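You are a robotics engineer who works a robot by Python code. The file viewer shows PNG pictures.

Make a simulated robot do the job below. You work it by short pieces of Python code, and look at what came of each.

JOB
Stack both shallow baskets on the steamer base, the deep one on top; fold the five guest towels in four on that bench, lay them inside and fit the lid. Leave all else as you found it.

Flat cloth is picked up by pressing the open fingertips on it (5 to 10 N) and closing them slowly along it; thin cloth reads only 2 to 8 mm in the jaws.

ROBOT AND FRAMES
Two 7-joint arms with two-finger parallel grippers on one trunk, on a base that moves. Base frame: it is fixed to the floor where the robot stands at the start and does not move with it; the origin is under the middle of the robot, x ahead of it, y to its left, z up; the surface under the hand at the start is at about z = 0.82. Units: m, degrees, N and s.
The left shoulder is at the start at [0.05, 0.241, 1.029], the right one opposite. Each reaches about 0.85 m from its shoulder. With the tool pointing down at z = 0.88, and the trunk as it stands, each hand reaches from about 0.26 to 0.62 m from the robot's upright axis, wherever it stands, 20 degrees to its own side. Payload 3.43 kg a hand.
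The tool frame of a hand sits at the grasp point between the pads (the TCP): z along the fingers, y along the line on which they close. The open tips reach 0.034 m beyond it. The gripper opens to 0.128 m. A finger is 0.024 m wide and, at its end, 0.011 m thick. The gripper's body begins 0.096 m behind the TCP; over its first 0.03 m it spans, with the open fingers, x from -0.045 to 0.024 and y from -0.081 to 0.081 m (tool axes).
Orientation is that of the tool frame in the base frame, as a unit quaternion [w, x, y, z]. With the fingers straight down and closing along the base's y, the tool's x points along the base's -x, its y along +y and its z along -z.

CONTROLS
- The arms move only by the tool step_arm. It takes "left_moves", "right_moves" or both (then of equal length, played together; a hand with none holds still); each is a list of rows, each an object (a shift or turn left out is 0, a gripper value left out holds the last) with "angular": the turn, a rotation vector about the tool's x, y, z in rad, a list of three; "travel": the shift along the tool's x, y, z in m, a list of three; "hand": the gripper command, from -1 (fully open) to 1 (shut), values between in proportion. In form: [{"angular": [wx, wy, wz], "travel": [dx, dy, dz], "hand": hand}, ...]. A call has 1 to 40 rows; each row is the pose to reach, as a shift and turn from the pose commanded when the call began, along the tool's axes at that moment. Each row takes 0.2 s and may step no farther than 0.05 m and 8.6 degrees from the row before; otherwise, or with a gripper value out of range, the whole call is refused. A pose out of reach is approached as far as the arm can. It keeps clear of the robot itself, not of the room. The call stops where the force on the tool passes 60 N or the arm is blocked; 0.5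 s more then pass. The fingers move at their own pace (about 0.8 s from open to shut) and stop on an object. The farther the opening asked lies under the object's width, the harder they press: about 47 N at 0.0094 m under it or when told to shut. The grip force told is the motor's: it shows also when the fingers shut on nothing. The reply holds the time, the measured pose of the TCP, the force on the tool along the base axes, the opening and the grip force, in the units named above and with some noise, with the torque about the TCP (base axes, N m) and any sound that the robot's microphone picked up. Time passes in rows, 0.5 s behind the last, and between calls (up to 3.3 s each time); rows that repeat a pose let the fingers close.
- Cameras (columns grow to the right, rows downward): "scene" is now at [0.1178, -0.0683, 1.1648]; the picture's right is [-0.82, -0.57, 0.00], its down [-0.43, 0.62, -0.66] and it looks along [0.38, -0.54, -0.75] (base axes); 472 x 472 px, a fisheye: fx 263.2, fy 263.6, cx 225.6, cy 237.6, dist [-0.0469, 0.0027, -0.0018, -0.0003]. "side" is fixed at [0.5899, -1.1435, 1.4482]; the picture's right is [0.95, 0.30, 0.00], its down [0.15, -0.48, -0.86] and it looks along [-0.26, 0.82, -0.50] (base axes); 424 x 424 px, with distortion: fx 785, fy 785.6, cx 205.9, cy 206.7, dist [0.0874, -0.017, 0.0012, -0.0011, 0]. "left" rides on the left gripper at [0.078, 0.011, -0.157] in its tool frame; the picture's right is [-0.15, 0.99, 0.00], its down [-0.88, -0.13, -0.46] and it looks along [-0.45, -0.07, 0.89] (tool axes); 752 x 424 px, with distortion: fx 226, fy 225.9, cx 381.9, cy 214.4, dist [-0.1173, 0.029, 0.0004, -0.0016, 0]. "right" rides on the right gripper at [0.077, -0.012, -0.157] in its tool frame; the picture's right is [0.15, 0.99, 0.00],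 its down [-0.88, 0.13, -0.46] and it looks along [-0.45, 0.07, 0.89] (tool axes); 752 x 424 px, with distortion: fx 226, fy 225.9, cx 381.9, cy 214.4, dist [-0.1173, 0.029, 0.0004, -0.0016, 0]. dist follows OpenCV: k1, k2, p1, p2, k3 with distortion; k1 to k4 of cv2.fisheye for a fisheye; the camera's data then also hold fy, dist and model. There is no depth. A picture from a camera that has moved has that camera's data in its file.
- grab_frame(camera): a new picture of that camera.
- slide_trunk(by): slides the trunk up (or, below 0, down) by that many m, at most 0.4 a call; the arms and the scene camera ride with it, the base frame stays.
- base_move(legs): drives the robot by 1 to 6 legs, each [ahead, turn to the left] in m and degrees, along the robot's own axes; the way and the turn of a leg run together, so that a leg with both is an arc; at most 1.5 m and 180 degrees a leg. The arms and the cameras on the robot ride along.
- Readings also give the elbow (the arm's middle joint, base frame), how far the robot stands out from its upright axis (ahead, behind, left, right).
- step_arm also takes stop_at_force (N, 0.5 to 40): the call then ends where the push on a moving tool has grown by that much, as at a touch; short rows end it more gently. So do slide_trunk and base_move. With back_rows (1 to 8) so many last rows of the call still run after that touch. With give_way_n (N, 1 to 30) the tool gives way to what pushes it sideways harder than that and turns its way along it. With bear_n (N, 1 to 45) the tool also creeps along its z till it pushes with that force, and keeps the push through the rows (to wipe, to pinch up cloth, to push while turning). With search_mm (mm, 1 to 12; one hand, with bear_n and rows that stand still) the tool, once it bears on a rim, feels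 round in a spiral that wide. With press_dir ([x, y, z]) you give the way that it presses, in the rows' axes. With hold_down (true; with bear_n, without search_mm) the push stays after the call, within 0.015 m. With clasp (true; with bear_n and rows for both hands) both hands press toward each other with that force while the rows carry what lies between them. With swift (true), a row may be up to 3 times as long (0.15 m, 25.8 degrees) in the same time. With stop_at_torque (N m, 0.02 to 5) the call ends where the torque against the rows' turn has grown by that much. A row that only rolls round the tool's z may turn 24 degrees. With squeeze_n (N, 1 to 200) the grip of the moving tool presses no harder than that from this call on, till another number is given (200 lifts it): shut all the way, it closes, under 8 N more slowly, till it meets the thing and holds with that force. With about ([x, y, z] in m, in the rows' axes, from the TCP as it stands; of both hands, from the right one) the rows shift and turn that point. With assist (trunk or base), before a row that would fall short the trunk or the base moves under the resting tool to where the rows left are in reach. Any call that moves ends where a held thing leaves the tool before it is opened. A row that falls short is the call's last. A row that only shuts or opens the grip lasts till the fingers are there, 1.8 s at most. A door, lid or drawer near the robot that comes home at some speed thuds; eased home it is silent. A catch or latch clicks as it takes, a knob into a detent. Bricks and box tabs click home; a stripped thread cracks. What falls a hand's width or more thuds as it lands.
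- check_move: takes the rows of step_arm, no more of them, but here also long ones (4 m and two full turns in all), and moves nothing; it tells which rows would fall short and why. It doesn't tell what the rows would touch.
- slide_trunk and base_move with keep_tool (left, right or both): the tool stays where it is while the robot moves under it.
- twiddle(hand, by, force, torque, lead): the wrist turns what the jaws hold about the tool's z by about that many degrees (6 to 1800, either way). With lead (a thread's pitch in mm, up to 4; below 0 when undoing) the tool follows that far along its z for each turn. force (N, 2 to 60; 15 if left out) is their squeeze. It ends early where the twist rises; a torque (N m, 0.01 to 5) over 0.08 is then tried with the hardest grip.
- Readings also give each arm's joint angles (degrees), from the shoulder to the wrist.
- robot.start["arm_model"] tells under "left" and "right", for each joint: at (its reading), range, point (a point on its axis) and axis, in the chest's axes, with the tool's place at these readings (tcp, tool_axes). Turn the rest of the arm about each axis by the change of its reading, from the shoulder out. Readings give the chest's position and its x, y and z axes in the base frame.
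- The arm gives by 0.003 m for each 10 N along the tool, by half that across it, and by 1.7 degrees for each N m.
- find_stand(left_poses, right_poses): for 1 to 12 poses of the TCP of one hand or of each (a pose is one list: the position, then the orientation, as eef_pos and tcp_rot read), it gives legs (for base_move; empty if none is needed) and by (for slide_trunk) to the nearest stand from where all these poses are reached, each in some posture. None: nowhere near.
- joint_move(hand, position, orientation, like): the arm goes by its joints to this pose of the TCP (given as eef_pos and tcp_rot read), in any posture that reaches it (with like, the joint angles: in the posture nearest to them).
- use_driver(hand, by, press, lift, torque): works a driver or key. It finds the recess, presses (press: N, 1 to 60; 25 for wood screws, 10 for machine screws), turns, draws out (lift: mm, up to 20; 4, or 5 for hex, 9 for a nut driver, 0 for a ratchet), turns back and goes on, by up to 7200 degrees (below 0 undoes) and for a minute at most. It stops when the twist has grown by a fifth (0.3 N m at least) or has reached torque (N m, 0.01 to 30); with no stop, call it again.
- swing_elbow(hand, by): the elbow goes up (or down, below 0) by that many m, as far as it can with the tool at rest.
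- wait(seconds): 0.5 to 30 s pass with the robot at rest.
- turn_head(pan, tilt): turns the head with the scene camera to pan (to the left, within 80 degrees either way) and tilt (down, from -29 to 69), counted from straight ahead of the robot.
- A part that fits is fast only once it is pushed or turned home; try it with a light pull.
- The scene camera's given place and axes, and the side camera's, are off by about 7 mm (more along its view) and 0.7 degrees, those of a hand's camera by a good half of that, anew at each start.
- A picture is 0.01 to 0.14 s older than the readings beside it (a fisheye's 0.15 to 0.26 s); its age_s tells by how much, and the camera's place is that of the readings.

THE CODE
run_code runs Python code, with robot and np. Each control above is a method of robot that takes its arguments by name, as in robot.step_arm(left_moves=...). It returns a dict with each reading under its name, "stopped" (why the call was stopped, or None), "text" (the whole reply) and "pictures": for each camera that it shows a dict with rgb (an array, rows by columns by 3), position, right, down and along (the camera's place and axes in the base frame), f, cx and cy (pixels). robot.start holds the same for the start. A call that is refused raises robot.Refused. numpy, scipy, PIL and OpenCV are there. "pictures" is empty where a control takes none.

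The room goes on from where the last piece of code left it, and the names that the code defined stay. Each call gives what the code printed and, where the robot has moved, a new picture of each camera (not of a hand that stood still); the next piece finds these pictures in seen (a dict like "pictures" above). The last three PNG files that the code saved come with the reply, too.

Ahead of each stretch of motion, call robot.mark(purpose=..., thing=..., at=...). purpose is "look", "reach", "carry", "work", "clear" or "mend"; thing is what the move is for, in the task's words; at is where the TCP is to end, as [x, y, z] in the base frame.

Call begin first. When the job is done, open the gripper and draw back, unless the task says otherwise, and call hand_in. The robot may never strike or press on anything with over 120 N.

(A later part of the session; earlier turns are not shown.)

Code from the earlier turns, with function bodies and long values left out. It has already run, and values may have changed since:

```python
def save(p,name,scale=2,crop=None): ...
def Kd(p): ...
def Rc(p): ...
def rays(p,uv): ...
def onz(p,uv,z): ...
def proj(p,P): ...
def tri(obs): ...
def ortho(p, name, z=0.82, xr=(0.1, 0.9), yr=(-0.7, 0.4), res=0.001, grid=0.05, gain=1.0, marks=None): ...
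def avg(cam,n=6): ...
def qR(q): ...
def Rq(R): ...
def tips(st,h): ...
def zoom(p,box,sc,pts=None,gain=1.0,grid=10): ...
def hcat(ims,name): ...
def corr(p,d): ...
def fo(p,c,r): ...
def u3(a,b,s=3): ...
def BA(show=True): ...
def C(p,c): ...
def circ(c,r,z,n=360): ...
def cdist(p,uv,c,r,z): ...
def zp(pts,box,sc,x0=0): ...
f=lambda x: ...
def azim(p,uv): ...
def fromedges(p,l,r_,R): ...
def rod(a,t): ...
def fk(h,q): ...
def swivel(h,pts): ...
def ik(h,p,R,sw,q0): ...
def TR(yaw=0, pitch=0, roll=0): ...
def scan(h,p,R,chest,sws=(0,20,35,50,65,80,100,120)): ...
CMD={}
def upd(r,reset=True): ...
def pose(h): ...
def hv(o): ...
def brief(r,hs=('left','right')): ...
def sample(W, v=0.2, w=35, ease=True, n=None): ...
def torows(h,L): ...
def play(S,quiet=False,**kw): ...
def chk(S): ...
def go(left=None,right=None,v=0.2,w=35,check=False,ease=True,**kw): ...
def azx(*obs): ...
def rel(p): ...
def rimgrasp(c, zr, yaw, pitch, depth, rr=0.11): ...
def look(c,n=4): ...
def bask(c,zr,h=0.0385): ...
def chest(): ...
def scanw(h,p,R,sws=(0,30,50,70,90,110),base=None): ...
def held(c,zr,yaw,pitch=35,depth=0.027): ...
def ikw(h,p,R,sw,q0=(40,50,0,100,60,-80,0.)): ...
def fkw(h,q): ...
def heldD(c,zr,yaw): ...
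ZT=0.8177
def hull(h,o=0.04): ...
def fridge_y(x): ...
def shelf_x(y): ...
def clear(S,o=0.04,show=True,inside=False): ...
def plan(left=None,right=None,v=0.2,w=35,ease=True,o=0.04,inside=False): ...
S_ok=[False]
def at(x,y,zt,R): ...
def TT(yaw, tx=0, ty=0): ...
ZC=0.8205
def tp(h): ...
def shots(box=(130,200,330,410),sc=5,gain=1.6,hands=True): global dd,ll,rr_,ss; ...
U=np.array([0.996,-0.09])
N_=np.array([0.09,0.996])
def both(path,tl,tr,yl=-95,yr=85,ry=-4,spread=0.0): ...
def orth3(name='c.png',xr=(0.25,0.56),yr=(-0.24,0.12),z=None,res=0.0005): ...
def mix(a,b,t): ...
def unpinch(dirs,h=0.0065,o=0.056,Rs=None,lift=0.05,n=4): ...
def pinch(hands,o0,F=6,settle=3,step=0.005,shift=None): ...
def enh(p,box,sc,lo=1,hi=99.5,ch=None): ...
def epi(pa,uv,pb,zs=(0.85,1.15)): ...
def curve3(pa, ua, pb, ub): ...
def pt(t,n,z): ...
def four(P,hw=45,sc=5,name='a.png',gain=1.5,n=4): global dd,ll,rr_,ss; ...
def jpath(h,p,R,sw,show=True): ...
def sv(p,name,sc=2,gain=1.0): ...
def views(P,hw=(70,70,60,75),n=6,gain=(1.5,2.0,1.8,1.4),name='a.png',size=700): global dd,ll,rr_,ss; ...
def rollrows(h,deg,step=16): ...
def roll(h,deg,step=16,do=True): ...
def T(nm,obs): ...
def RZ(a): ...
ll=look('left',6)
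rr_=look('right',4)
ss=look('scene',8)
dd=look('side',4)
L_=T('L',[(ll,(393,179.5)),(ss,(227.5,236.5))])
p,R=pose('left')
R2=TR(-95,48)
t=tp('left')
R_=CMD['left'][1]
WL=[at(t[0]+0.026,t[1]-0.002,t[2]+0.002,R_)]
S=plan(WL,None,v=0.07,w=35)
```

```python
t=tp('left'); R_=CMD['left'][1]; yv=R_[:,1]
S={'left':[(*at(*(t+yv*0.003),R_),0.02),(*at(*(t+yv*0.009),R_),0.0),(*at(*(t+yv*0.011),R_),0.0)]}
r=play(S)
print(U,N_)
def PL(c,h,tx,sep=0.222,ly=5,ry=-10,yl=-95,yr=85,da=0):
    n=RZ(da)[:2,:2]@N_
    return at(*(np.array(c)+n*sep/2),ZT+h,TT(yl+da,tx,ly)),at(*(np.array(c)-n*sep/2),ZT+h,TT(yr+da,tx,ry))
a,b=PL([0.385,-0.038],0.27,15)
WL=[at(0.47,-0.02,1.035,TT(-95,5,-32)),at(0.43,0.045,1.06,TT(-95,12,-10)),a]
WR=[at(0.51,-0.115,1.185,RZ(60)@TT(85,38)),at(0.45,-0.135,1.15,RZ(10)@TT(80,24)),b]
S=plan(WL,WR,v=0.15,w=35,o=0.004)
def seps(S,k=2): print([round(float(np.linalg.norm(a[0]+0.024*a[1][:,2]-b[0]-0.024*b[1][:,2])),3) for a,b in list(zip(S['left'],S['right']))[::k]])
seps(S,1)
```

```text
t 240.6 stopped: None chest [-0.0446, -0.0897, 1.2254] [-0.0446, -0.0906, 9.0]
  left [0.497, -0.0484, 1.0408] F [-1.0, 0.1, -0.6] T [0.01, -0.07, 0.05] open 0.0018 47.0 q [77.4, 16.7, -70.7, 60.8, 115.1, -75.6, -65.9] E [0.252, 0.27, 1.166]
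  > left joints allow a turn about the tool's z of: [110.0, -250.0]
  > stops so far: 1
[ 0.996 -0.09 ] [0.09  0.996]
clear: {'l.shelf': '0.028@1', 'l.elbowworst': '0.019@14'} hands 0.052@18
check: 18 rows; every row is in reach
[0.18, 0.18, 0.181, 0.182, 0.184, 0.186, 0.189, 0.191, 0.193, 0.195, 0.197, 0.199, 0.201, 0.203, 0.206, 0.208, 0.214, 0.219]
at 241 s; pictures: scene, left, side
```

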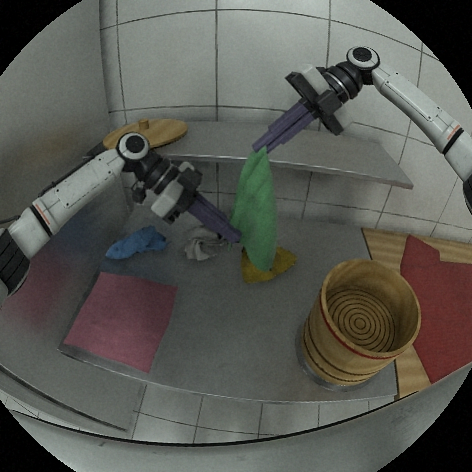

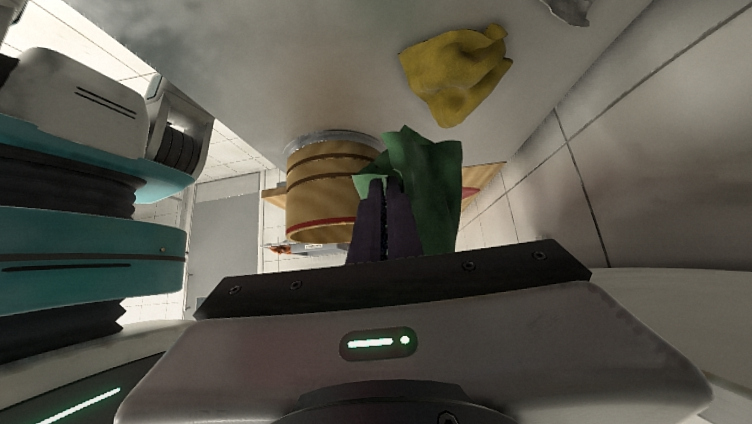

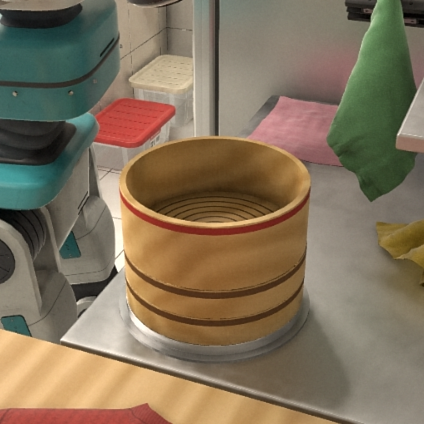

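```python
a,b=PL([0.385,-0.038],0.27,15,sep=0.214); WL[-1]=a; WR[-1]=b
S=plan(WL,WR,v=0.15,w=35,o=0.004)
robot.mark(purpose='work',thing='green guest towel (spread it)',at=a[0].round(3).tolist())
r=play(S)
```

```text
clear: {'l.shelf': '0.028@1', 'l.elbowworst': '0.019@14'} hands 0.044@18
check: 18 rows; every row is in reach
t 246.8 stopped: None chest [-0.0447, -0.0898, 1.2247] [-0.0446, -0.0906, 9.0]
  left [0.386, 0.0665, 1.1207] F [-1.6, -0.7, -0.9] T [0.24, -0.2, -0.06] open 0.0018 46.8 q [106.8, 28.1, -86.2, 107.3, 92.2, -96.6, -25.0] E [0.217, 0.323, 1.3079]
  right [0.366, -0.1382, 1.1199] F [-0.4, -1.0, -1.5] T [0.26, -0.24, 0.14] open 0.0018 47.4 q [128.3, 23.7, -107.1, 114.0, 107.2, -87.4, 6.8] E [0.287, -0.392, 1.401]
  > left joints allow a turn about the tool's z of: [140.0, -200.0]
  > right joints allow a turn about the tool's z of: [190.0, -180.0]
  > stops so far: 1
at 247 s; pictures: scene, right, left, side
```

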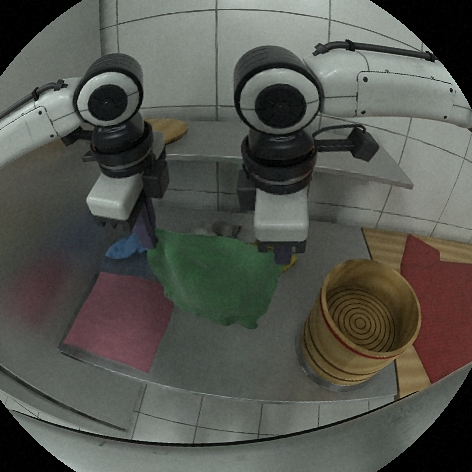

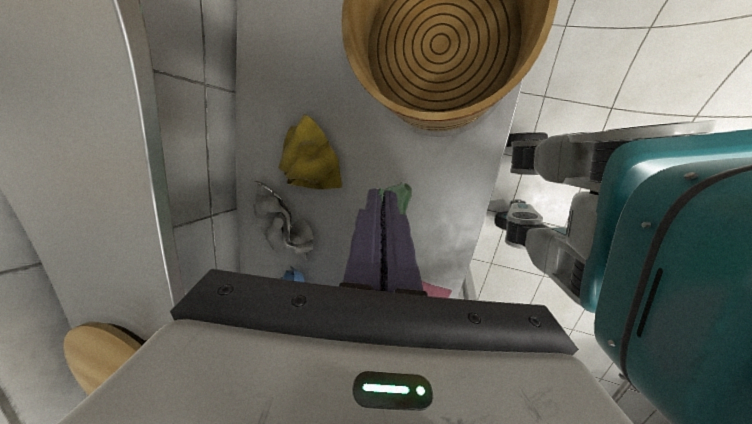

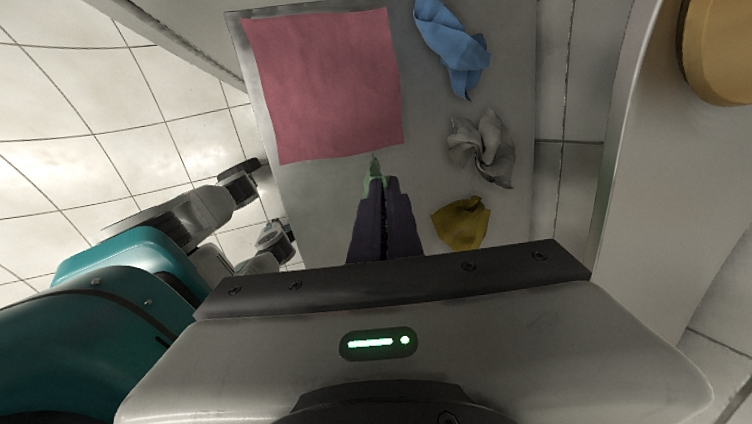

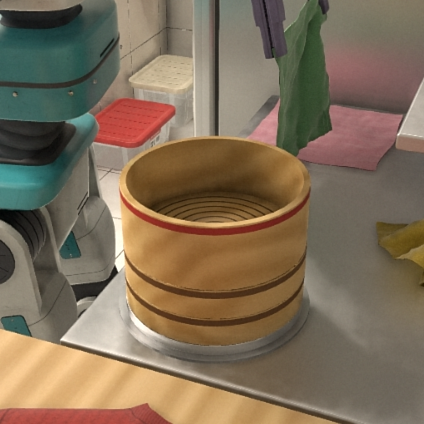

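```python
views([0.385,-0.04,0.98],hw=(150,150,110,130))
```

```text
at 249 s; pictures: a.png
```

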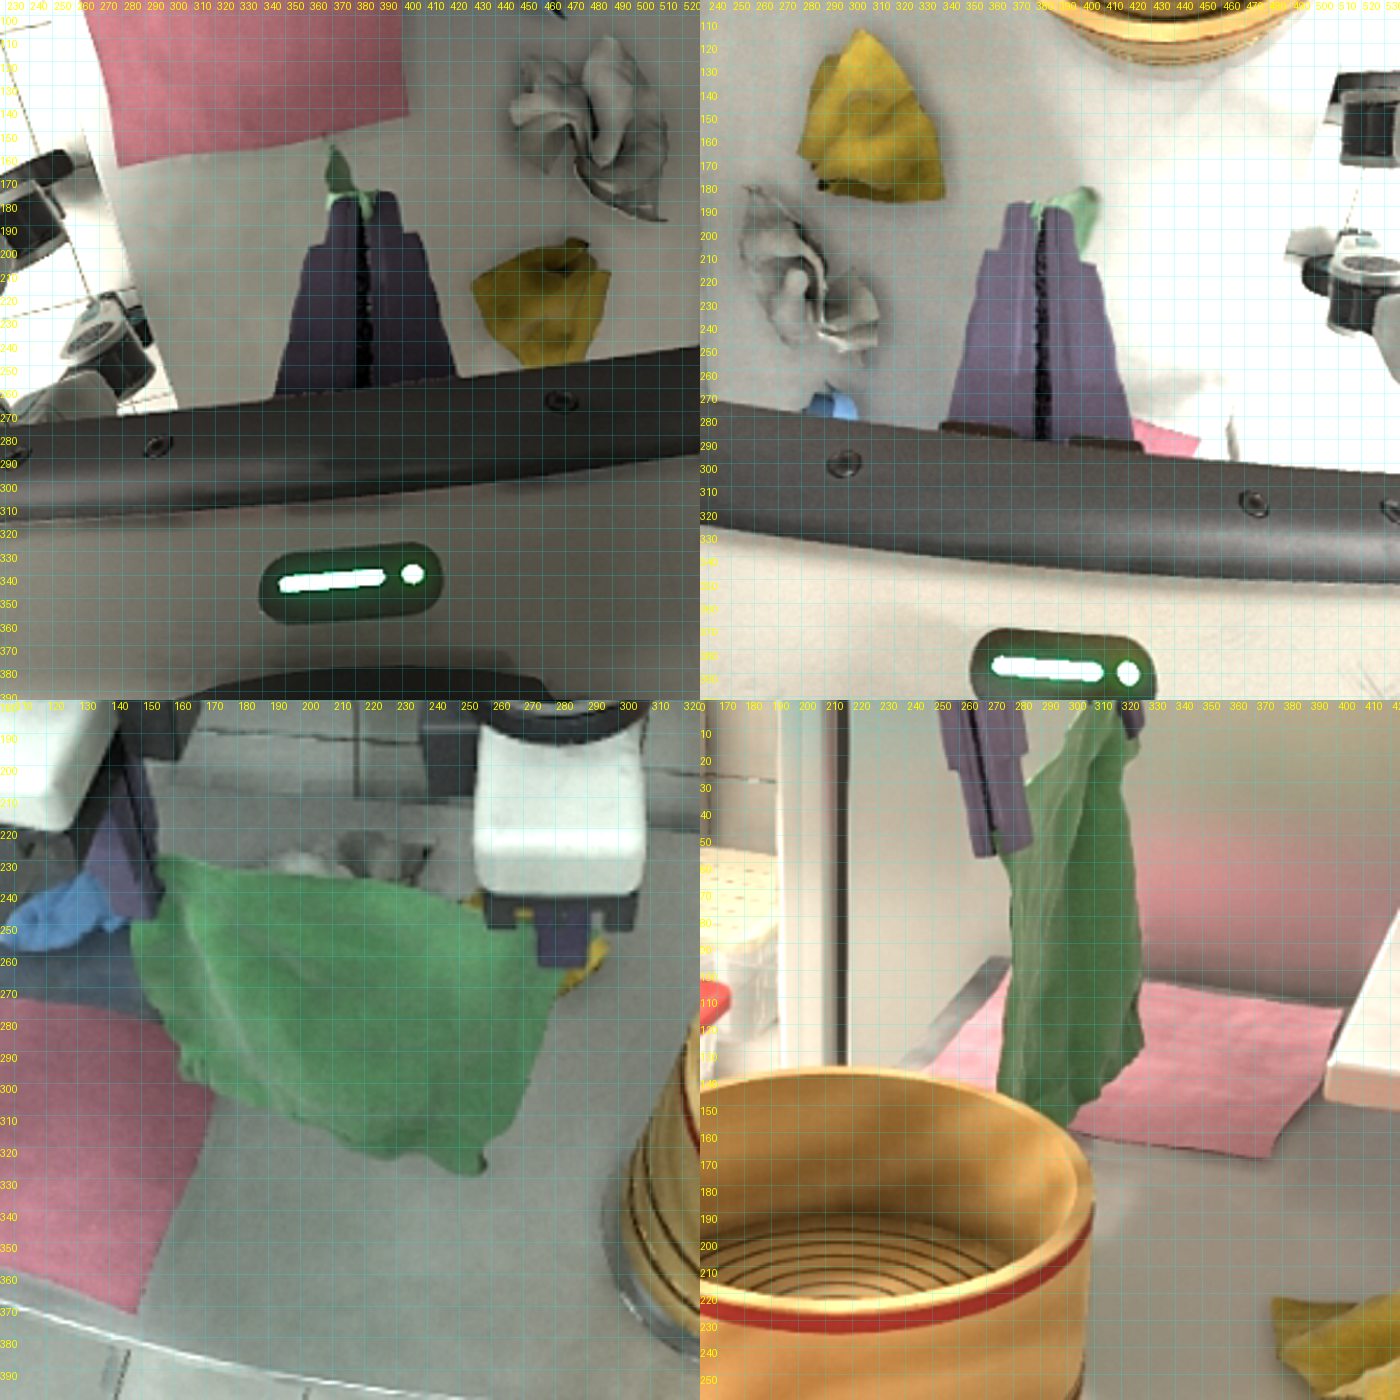

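```python
zoom(ss,(135,215,290,345),8,None,2.0).save('a.png')
T('BL',[(ll,(367,155)),(ss,(162,298)),(dd,(328,103))])
T('BR',[(rr_,(404,183)),(ss,(256,329))])
print(tp('left'),tp('right'))
def onplane(p,uv,P0,n):
    v=rays(p,uv); t=((np.array(P0)-p['position'])@n)/(v@n); return p['position']+v*t[:,None]
n=np.array([*U,0]); print(onplane(ss,[(153,229),(170,232),(200,236),(230,239),(255,246),(162,298),(175,302),(200,318),(226,325),(256,329)],[0.383,-0.038,1],n).round(3))
```

```text
BL [0.4111 0.0853 0.9216] [0.0017 0.0122 0.0108] | ll [366.1 155.6] rr [375.7 295.1] ss [160.2 292.6] dd [323.1 107.3]
BR [ 0.3937 -0.1256  0.8228] [0.0034 0.0034] | ll [376.6 245.1] rr [405.1 181.7] ss [254.8 328.2] dd [283.3 218.3]
[0.39457455 0.06939898 1.08792695] [ 0.37486568 -0.14409989  1.08761082]
[[ 3.910e-01  5.600e-02  1.119e+00]
 [ 3.890e-01  2.800e-02  1.116e+00]
 [ 3.850e-01 -1.900e-02  1.115e+00]
 [ 3.810e-01 -6.300e-02  1.115e+00]
 [ 3.770e-01 -1.000e-01  1.107e+00]
 [ 3.930e-01  7.600e-02  9.280e-01]
 [ 3.910e-01  4.800e-02  9.210e-01]
 [ 3.860e-01 -1.000e-03  8.710e-01]
 [ 3.810e-01 -5.800e-02  8.560e-01]
 [ 3.750e-01 -1.250e-01  8.540e-01]]
at 249 s; pictures: a.png
```

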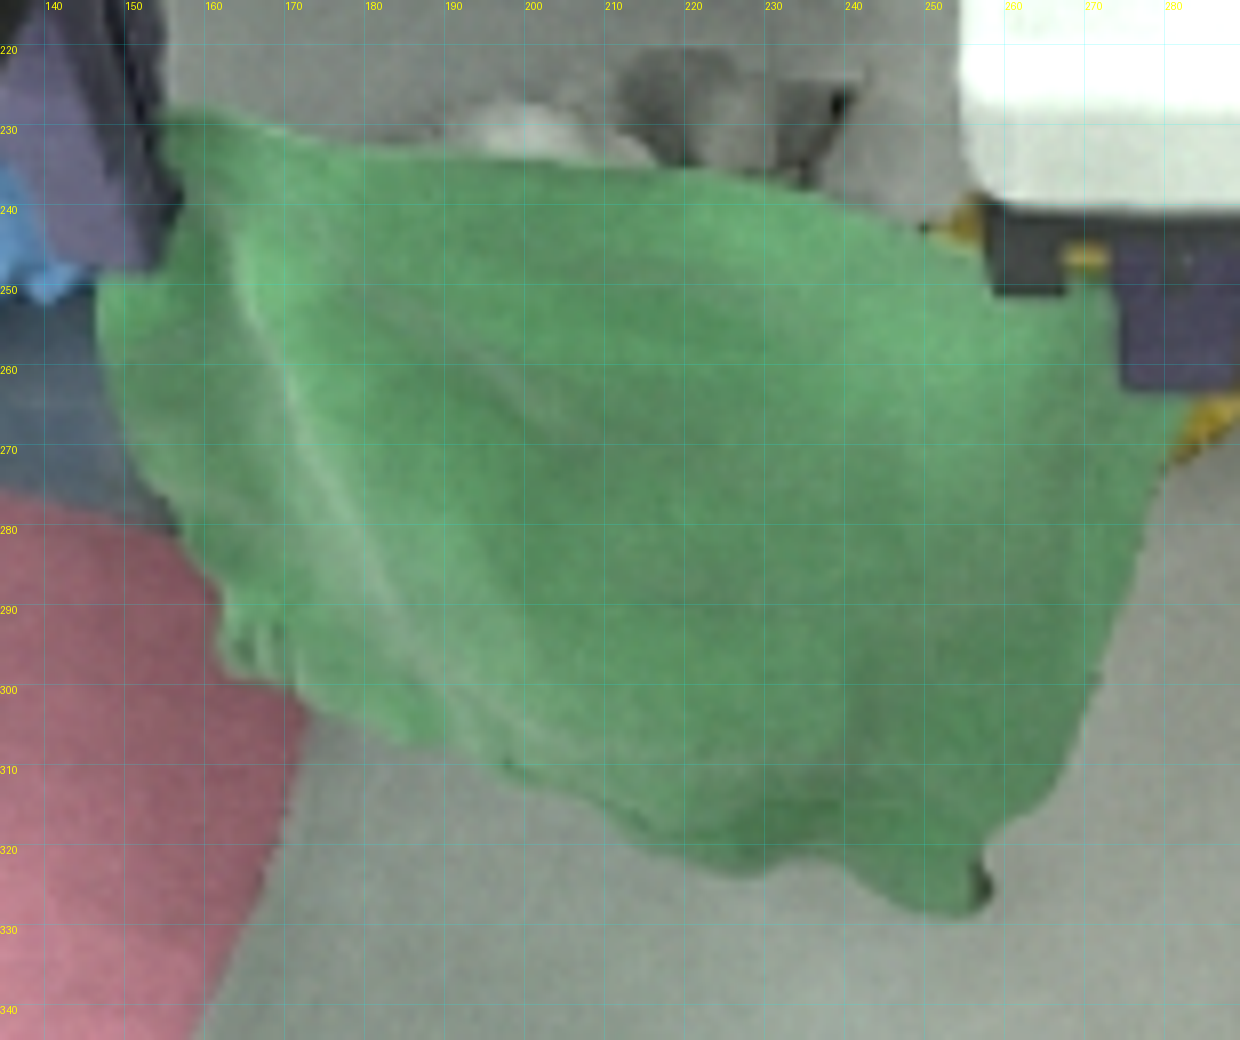

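```python
def LD(ce,path,sep=0.217,ly=5,ry=-10,da=0):
    u=RZ(da)[:2,:2]@U; W=[PL(np.array(ce)+u*d,h,tx,sep,ly,ry,da=da) for d,h,tx in path]
    return [w[0] for w in W],[w[1] for w in W]
ce=np.array([0.345,-0.036])
p1=[(0.0,0.245,12),(0.018,0.217,12),(0.06,0.175,10),(0.145,0.095,8)]
p2=[(0.105,0.072,15),(0.055,0.035,24),(0.027,0.013,28)]
WL,WR=LD(ce,p1+p2)
S=plan(WL,WR,v=0.12,w=35,o=0.03)
```

```text
clear: {'l.tips': '-0.000@19', 'l.elbowworst': '0.021@19', 'r.stack': '0.025@19', 'r.tips': '-0.001@19'} hands 0.046@1
check: 19 rows; every row is in reach
at 249 s; pictures: scene, side
```

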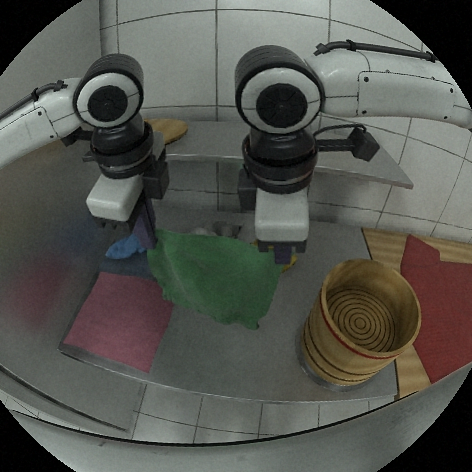

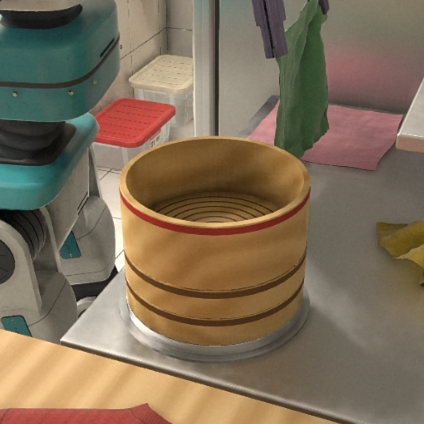

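```python
p1=[(-0.015,0.245,12),(0.005,0.215,12),(0.06,0.172,10),(0.147,0.095,8)]
WL,WR=LD(ce,p1)
S=plan(WL,WR,v=0.10,w=35,o=0.004)
robot.mark(purpose='work',thing='green guest towel (first fold)',at=WL[-1][0].round(3).tolist())
r=play(S)
ll=look('left'); rr_=look('right'); ss=look('scene',6); dd=look('side',3)
hcat([ortho(p,None,z=ZC,xr=(0.27,0.56),yr=(-0.22,0.14),res=0.0006,grid=0.02,gain=g) for p,g in((ss,2.0),(ll,1.5),(rr_,1.6))],'a.png')
```

```text
clear: {'l.shelf': '0.058@16', 'l.elbowworst': '0.018@4'} hands 0.045@1
check: 16 rows; every row is in reach
t 252.7 stopped: None chest [-0.0447, -0.0897, 1.2244] [-0.0446, -0.0906, 9.0]
  left [0.4961, 0.0555, 0.9458] F [-2.2, -1.7, 1.2] T [0.26, -0.27, -0.05] open 0.0018 47.5 q [88.8, 13.9, -96.8, 74.2, 81.1, -81.9, -42.2] E [0.263, 0.256, 1.216]
  right [0.4773, -0.1509, 0.9457] F [-2.3, 0.7, -0.8] T [0.06, -0.7, 0.27] open 0.0018 46.9 q [104.9, 20.4, -119.5, 90.5, 94.0, -73.6, -9.5] E [0.34, -0.368, 1.291]
  > left joints allow a turn about the tool's z of: [130.0, -220.0]
  > right joints allow a turn about the tool's z of: [190.0, -160.0]
  > stops so far: 1
at 253 s; pictures: scene, right, left, side, a.png
```

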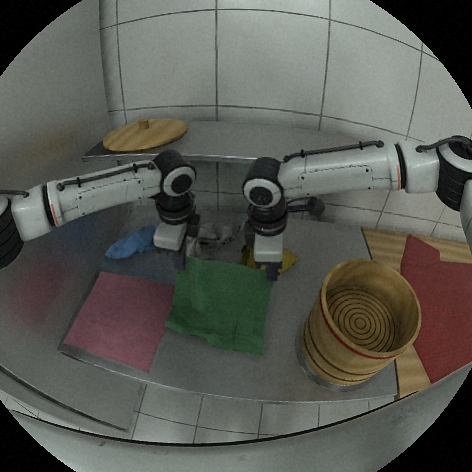

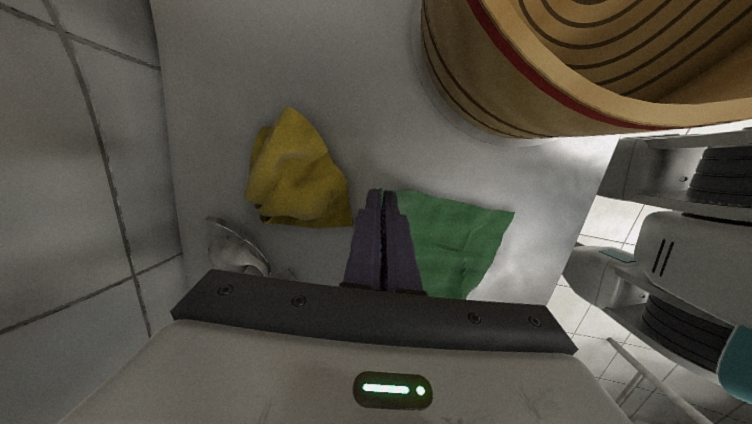

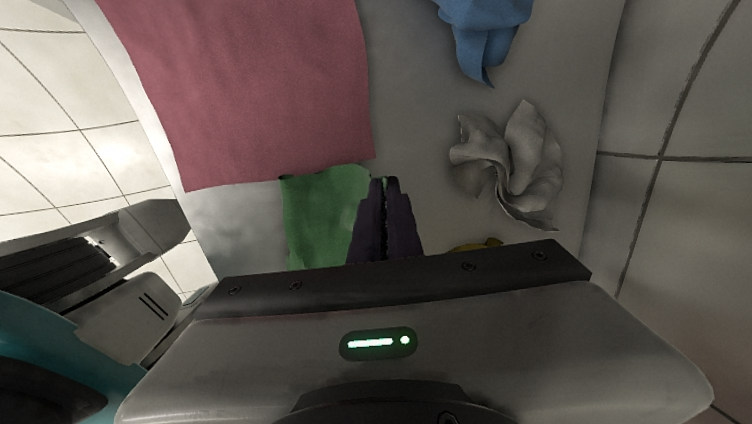

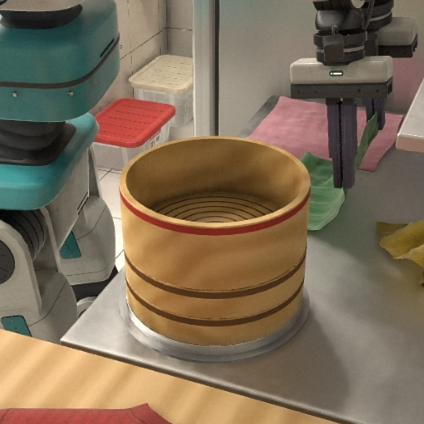

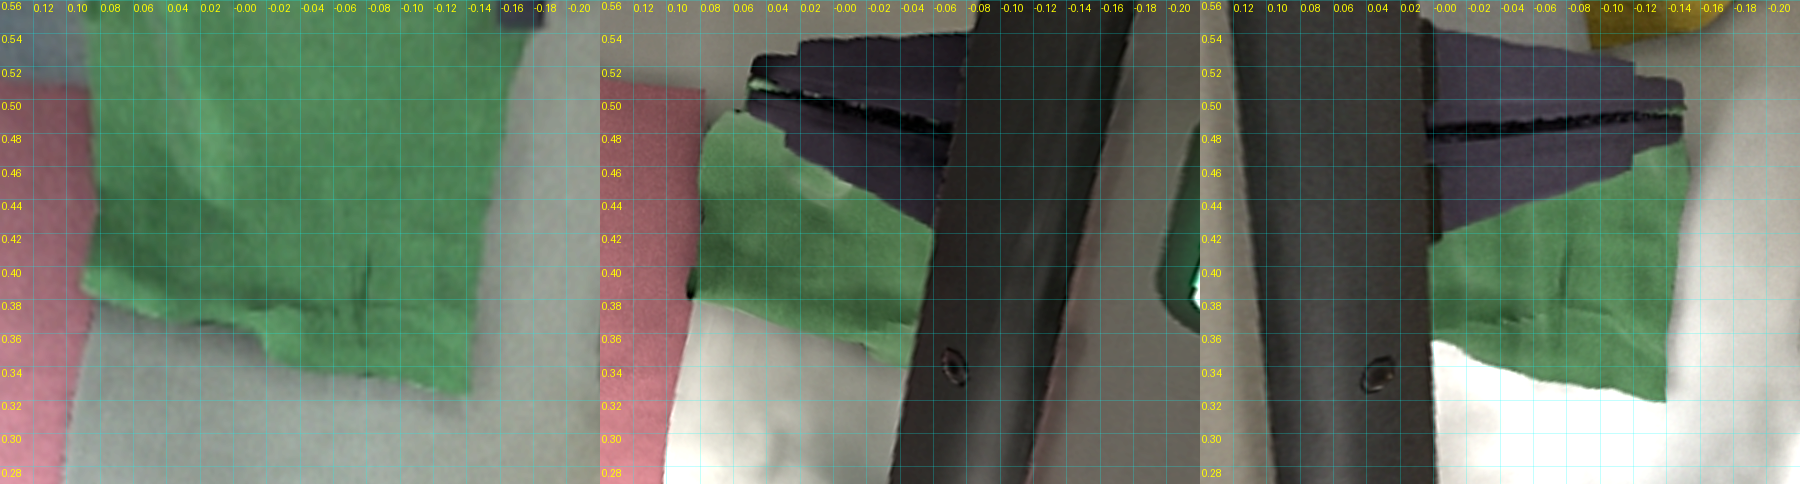

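```python
ll=look('left',8); ss=look('scene',10); dd=look('side',8)
zoom(ll,(265,150,385,280),9,None,2.4).save('a.png')
hcat([zoom(ss,(155,295,235,360),10,None,2.6),zoom(dd,(290,135,360,235),8,None,1.5)],'b.png')
```

```text
at 253 s; pictures: a.png, b.png
```

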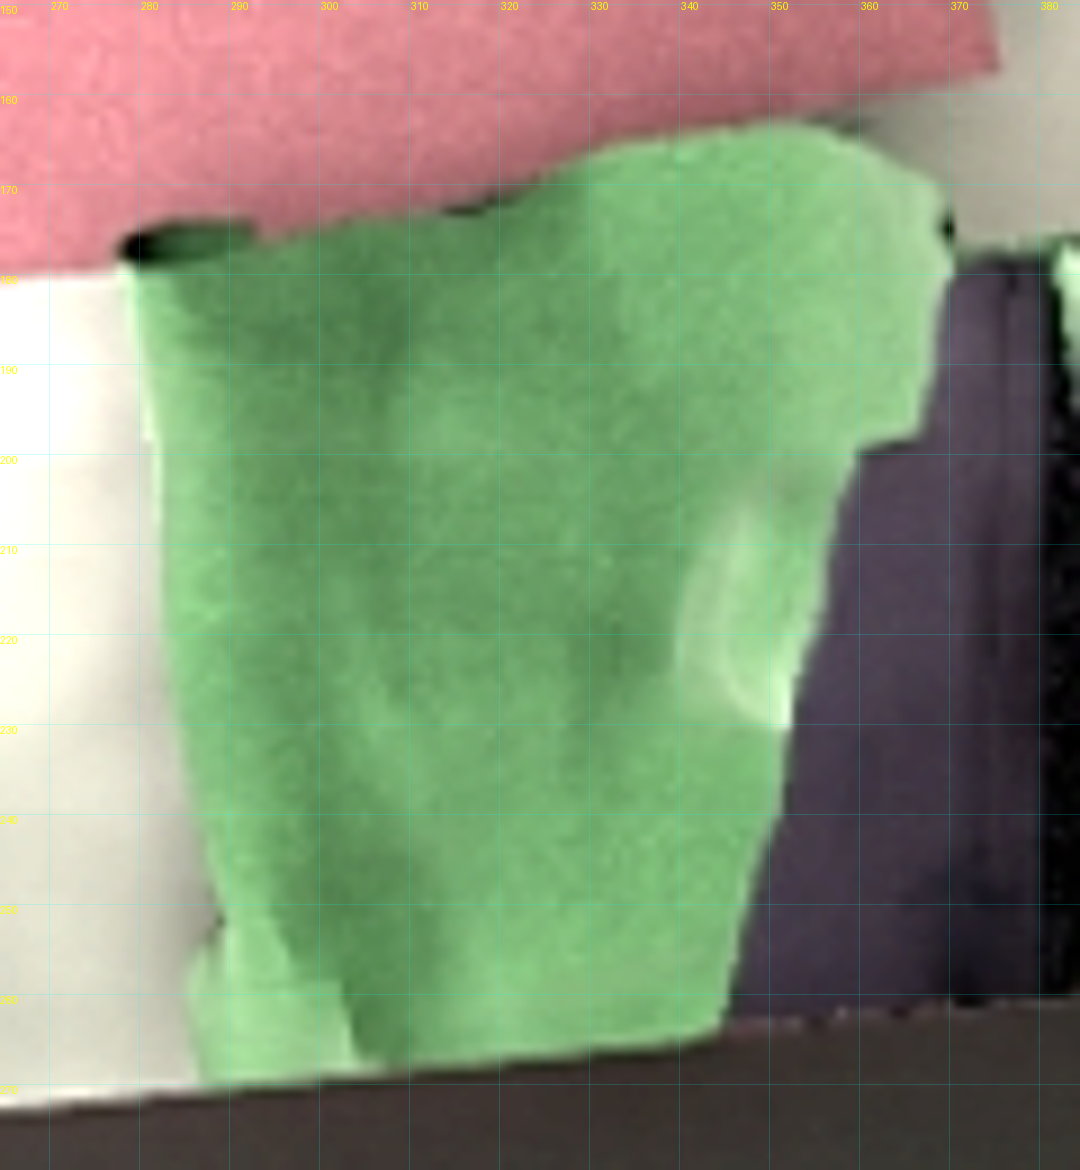

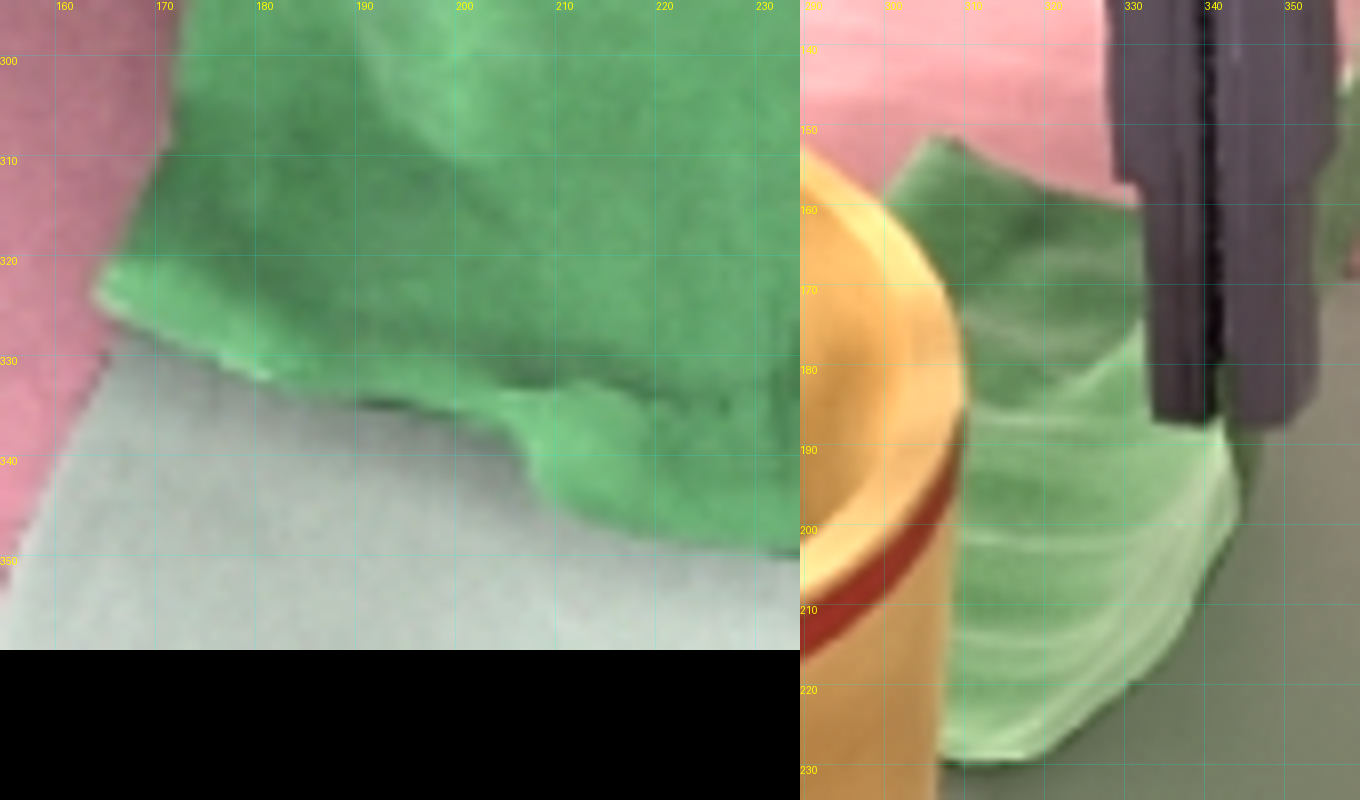

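```python
WL,WR=LD(ce,[(0.07,0.165,10),(0.015,0.225,12),(-0.005,0.255,12)])
S=plan(WL,WR,v=0.14,w=35,o=0.004)
robot.mark(purpose='mend',thing='green guest towel (tucked corner)',at=WL[-1][0].round(3).tolist())
r=play(S)
```

```text
clear: {'l.elbowworst': '0.022@9'} hands 0.047@1
check: 9 rows; every row is in reach
t 255.0 stopped: None chest [-0.0444, -0.0899, 1.2243] [-0.0445, -0.0906, 9.0]
  left [0.3439, 0.0697, 1.1066] F [-3.4, -1.5, -1.4] T [0.1, -0.44, -0.27] open 0.0018 46.2 q [107.0, 31.0, -86.6, 114.9, 95.8, -96.5, -19.8] E [0.209, 0.336, 1.306]
  right [0.3234, -0.1372, 1.1057] F [0.3, 1.2, -1.8] T [0.06, -0.27, 0.0] open 0.0018 47.4 q [128.3, 23.2, -105.6, 119.6, 110.8, -86.2, 12.7] E [0.287, -0.39, 1.401]
  > left joints allow a turn about the tool's z of: [150.0, -190.0]
  > right joints allow a turn about the tool's z of: [200.0, -190.0]
  > stops so far: 1
at 255 s; pictures: scene, right, left, side
```

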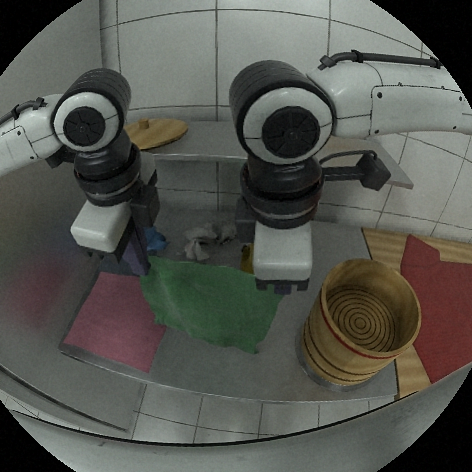

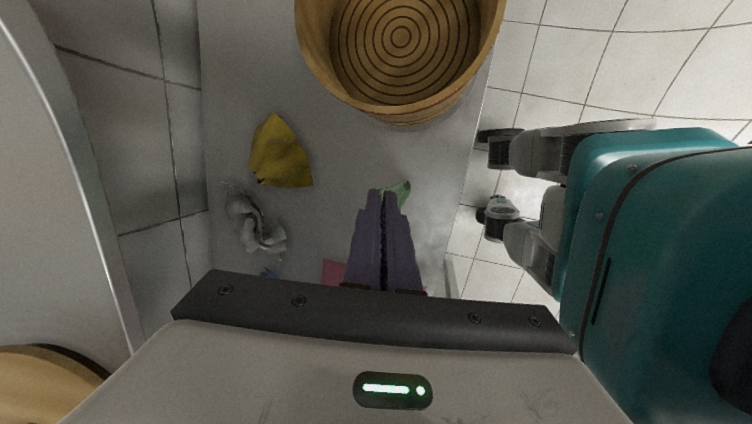

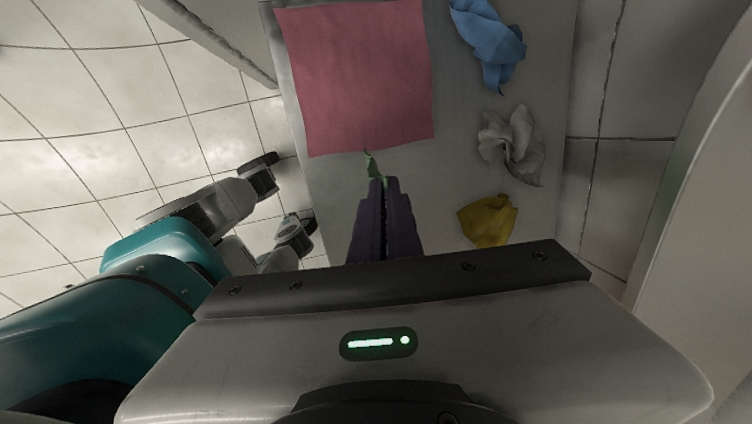

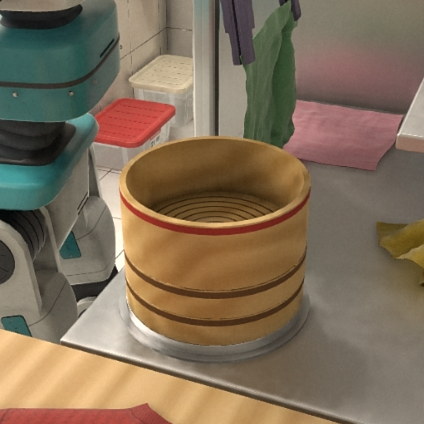

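```python
ll=look('left',8); rr_=look('right',8); ss=look('scene',10); dd=look('side',6)
zoom(ss,(125,235,300,375),7,None,2.2).save('a.png')
hcat([zoom(ll,(335,125,415,215),7,None,1.7),zoom(rr_,(345,150,425,240),7,None,1.7),zoom(dd,(230,0,320,150),4.2,None,1.7)],'b.png')
```

```text
at 257 s; pictures: a.png, b.png
```

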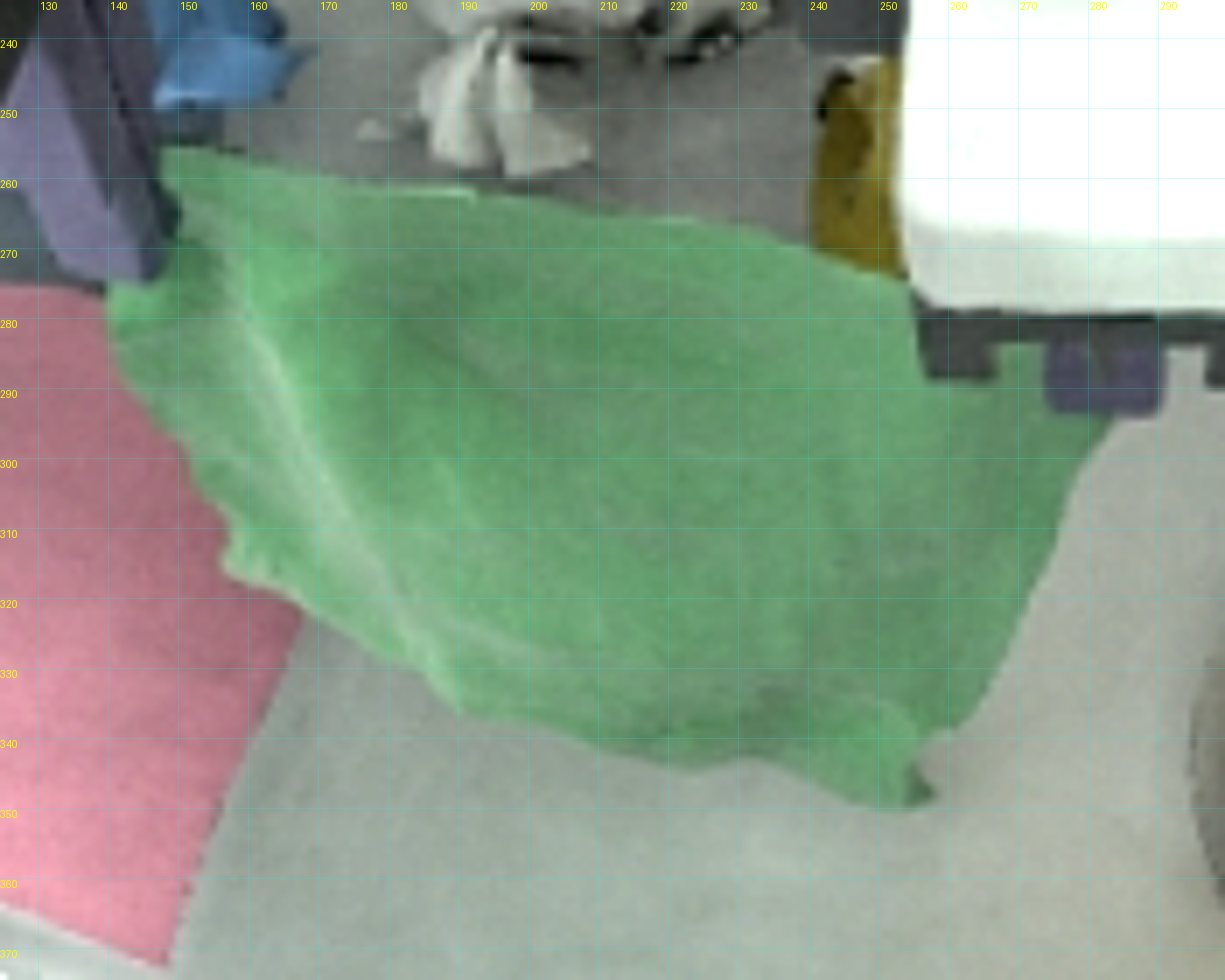

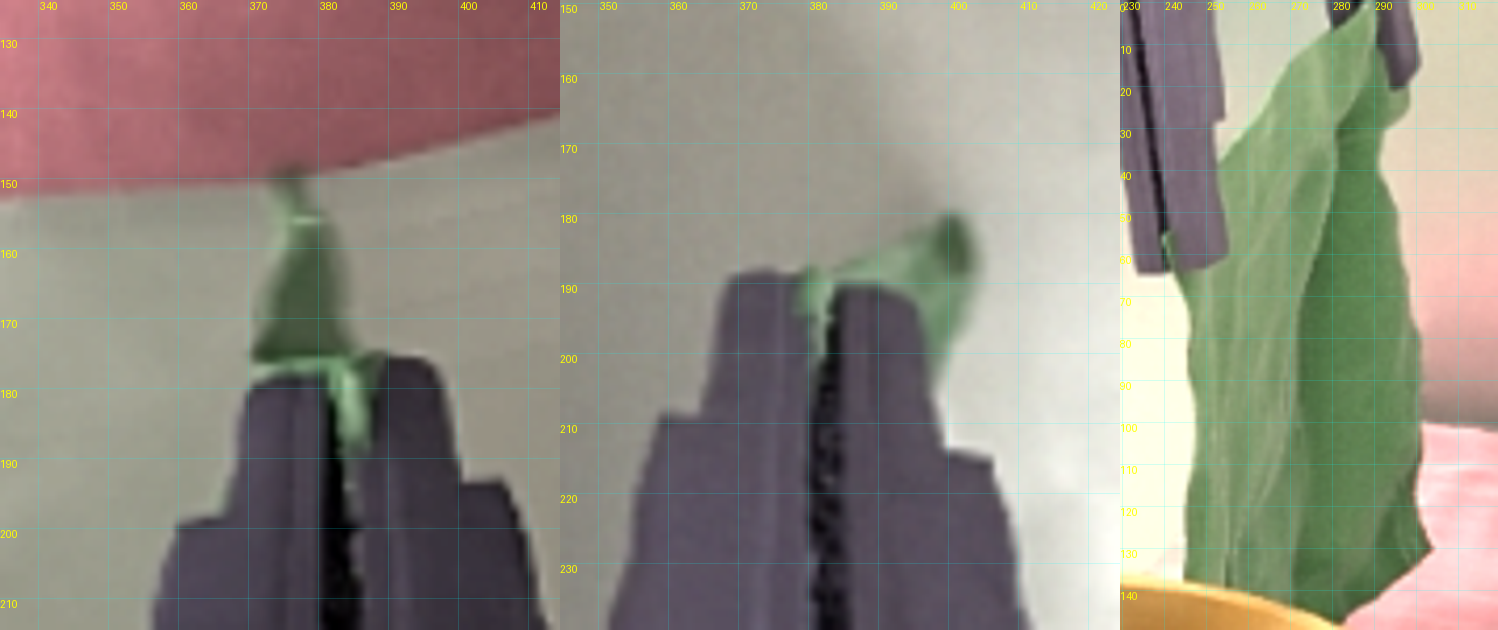

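```python
T('BL',[(ll,(376,149)),(ss,(156,315))]); T('BL',[(ll,(376,149)),(dd,(303,130))]); T('BR',[(rr_,(400,180)),(ss,(258,348.5))])
print(curve3(dd,[(303,130),(300,117),(301,95),(298,65),(291,35)],ss,[(156,315),(157.5,309),(153,302),(147,294),(142,287),(140,277)]))
print(tp('left'),tp('right'))
```

```text
BL [0.3766 0.0933 0.8845] [0.0021 0.0021] | ll [374.9 148.4] rr [369.2 290.2] ss [156.7 314.4] dd [302.5 123.2]
BL [0.3791 0.0906 0.8733] [0.0005 0.0005] | ll [375.7 149.1] rr [369.5 285.8] ss [159.1 316.2] dd [303.3 129.9]
BR [ 0.3417 -0.1309  0.8232] [0.0028 0.0028] | ll [381.3 249.9] rr [401.  178.9] ss [257.  347.7] dd [249.7 214.7]
[[0.3794 0.0976 0.8717 0.0025]
 [0.3721 0.0903 0.897  0.    ]
 [0.372  0.0873 0.9386 0.    ]
 [0.3634 0.0907 0.9895 0.    ]
 [0.3505 0.0829 1.0418 0.    ]]
[0.35072916 0.07254698 1.0734148 ] [ 0.33042999 -0.14300481  1.0729451 ]
at 257 s; pictures: none, as the robot has not moved
```

```python
def LD2(ce,path,sep=0.217,ly=5,ry=-10,da=0):
    u=RZ(da)[:2,:2]@U; WL=[];WR=[]
    for d,hl,hr,tx,*rest in path:
        s=np.sqrt(sep**2-(hl-hr)**2); c=np.array(ce)+u*d+(N_*rest[0] if rest else 0)
        WL.append(PL(c,hl,tx,s,ly,ry,da=da)[0]); WR.append(PL(c,hr,tx,s,ly,ry,da=da)[1])
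    return WL,WR
ce=np.array([0.347,-0.018])
WL,WR=LD2(ce,[(-0.018,0.218,0.248,8),(0.035,0.185,0.212,8),(0.085,0.150,0.163,8),(0.147,0.095,0.095,8)])
S=plan(WL,WR,v=[0.05,0.2,0.18,0.13],w=35,o=0.004)
a,b=LD(ce,p2); clear(sample({'left':WL+a,'right':WR+b}),0.03)
if S_ok[0]:
    r=play(S)
    ll=look('left'); rr_=look('right'); ss=look('scene',6); dd=look('side',3)
    hcat([ortho(p,None,z=ZC,xr=(0.27,0.56),yr=(-0.22,0.14),res=0.0006,grid=0.02,gain=g) for p,g in((ss,2.0),(ll,1.5),(rr_,1.6))],'a.png')
```

```text
clear: {'l.shelf': '0.057@13', 'l.elbowworst': '0.008@5'} hands 0.045@3
check: 13 rows; every row is in reach
clear: {'l.shelf': '0.058@7', 'l.tips': '-0.000@12', 'l.elbowworst': '0.008@12', 'r.stack': '0.039@12', 'r.tips': '-0.001@12'} hands 0.046@6
t 260.5 stopped: None chest [-0.0447, -0.0897, 1.2249] [-0.0446, -0.0906, 9.0]
  left [0.499, 0.0742, 0.9455] F [-1.8, -2.2, -0.3] T [0.21, -0.23, -0.08] open 0.0018 46.9 q [88.7, 16.2, -96.8, 74.4, 81.3, -81.5, -44.2] E [0.259, 0.268, 1.216]
  right [0.4787, -0.1327, 0.9456] F [1.6, 0.6, -2.1] T [0.03, -0.01, 0.08] open 0.0018 46.9 q [104.3, 17.2, -119.1, 87.8, 94.8, -73.8, -8.8] E [0.343, -0.351, 1.29]
  > left joints allow a turn about the tool's z of: [120.0, -220.0]
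  > right joints allow a turn about the tool's z of: [190.0, -160.0]
  > stops so far: 1
at 261 s; pictures: scene, right, left, side, a.png
```

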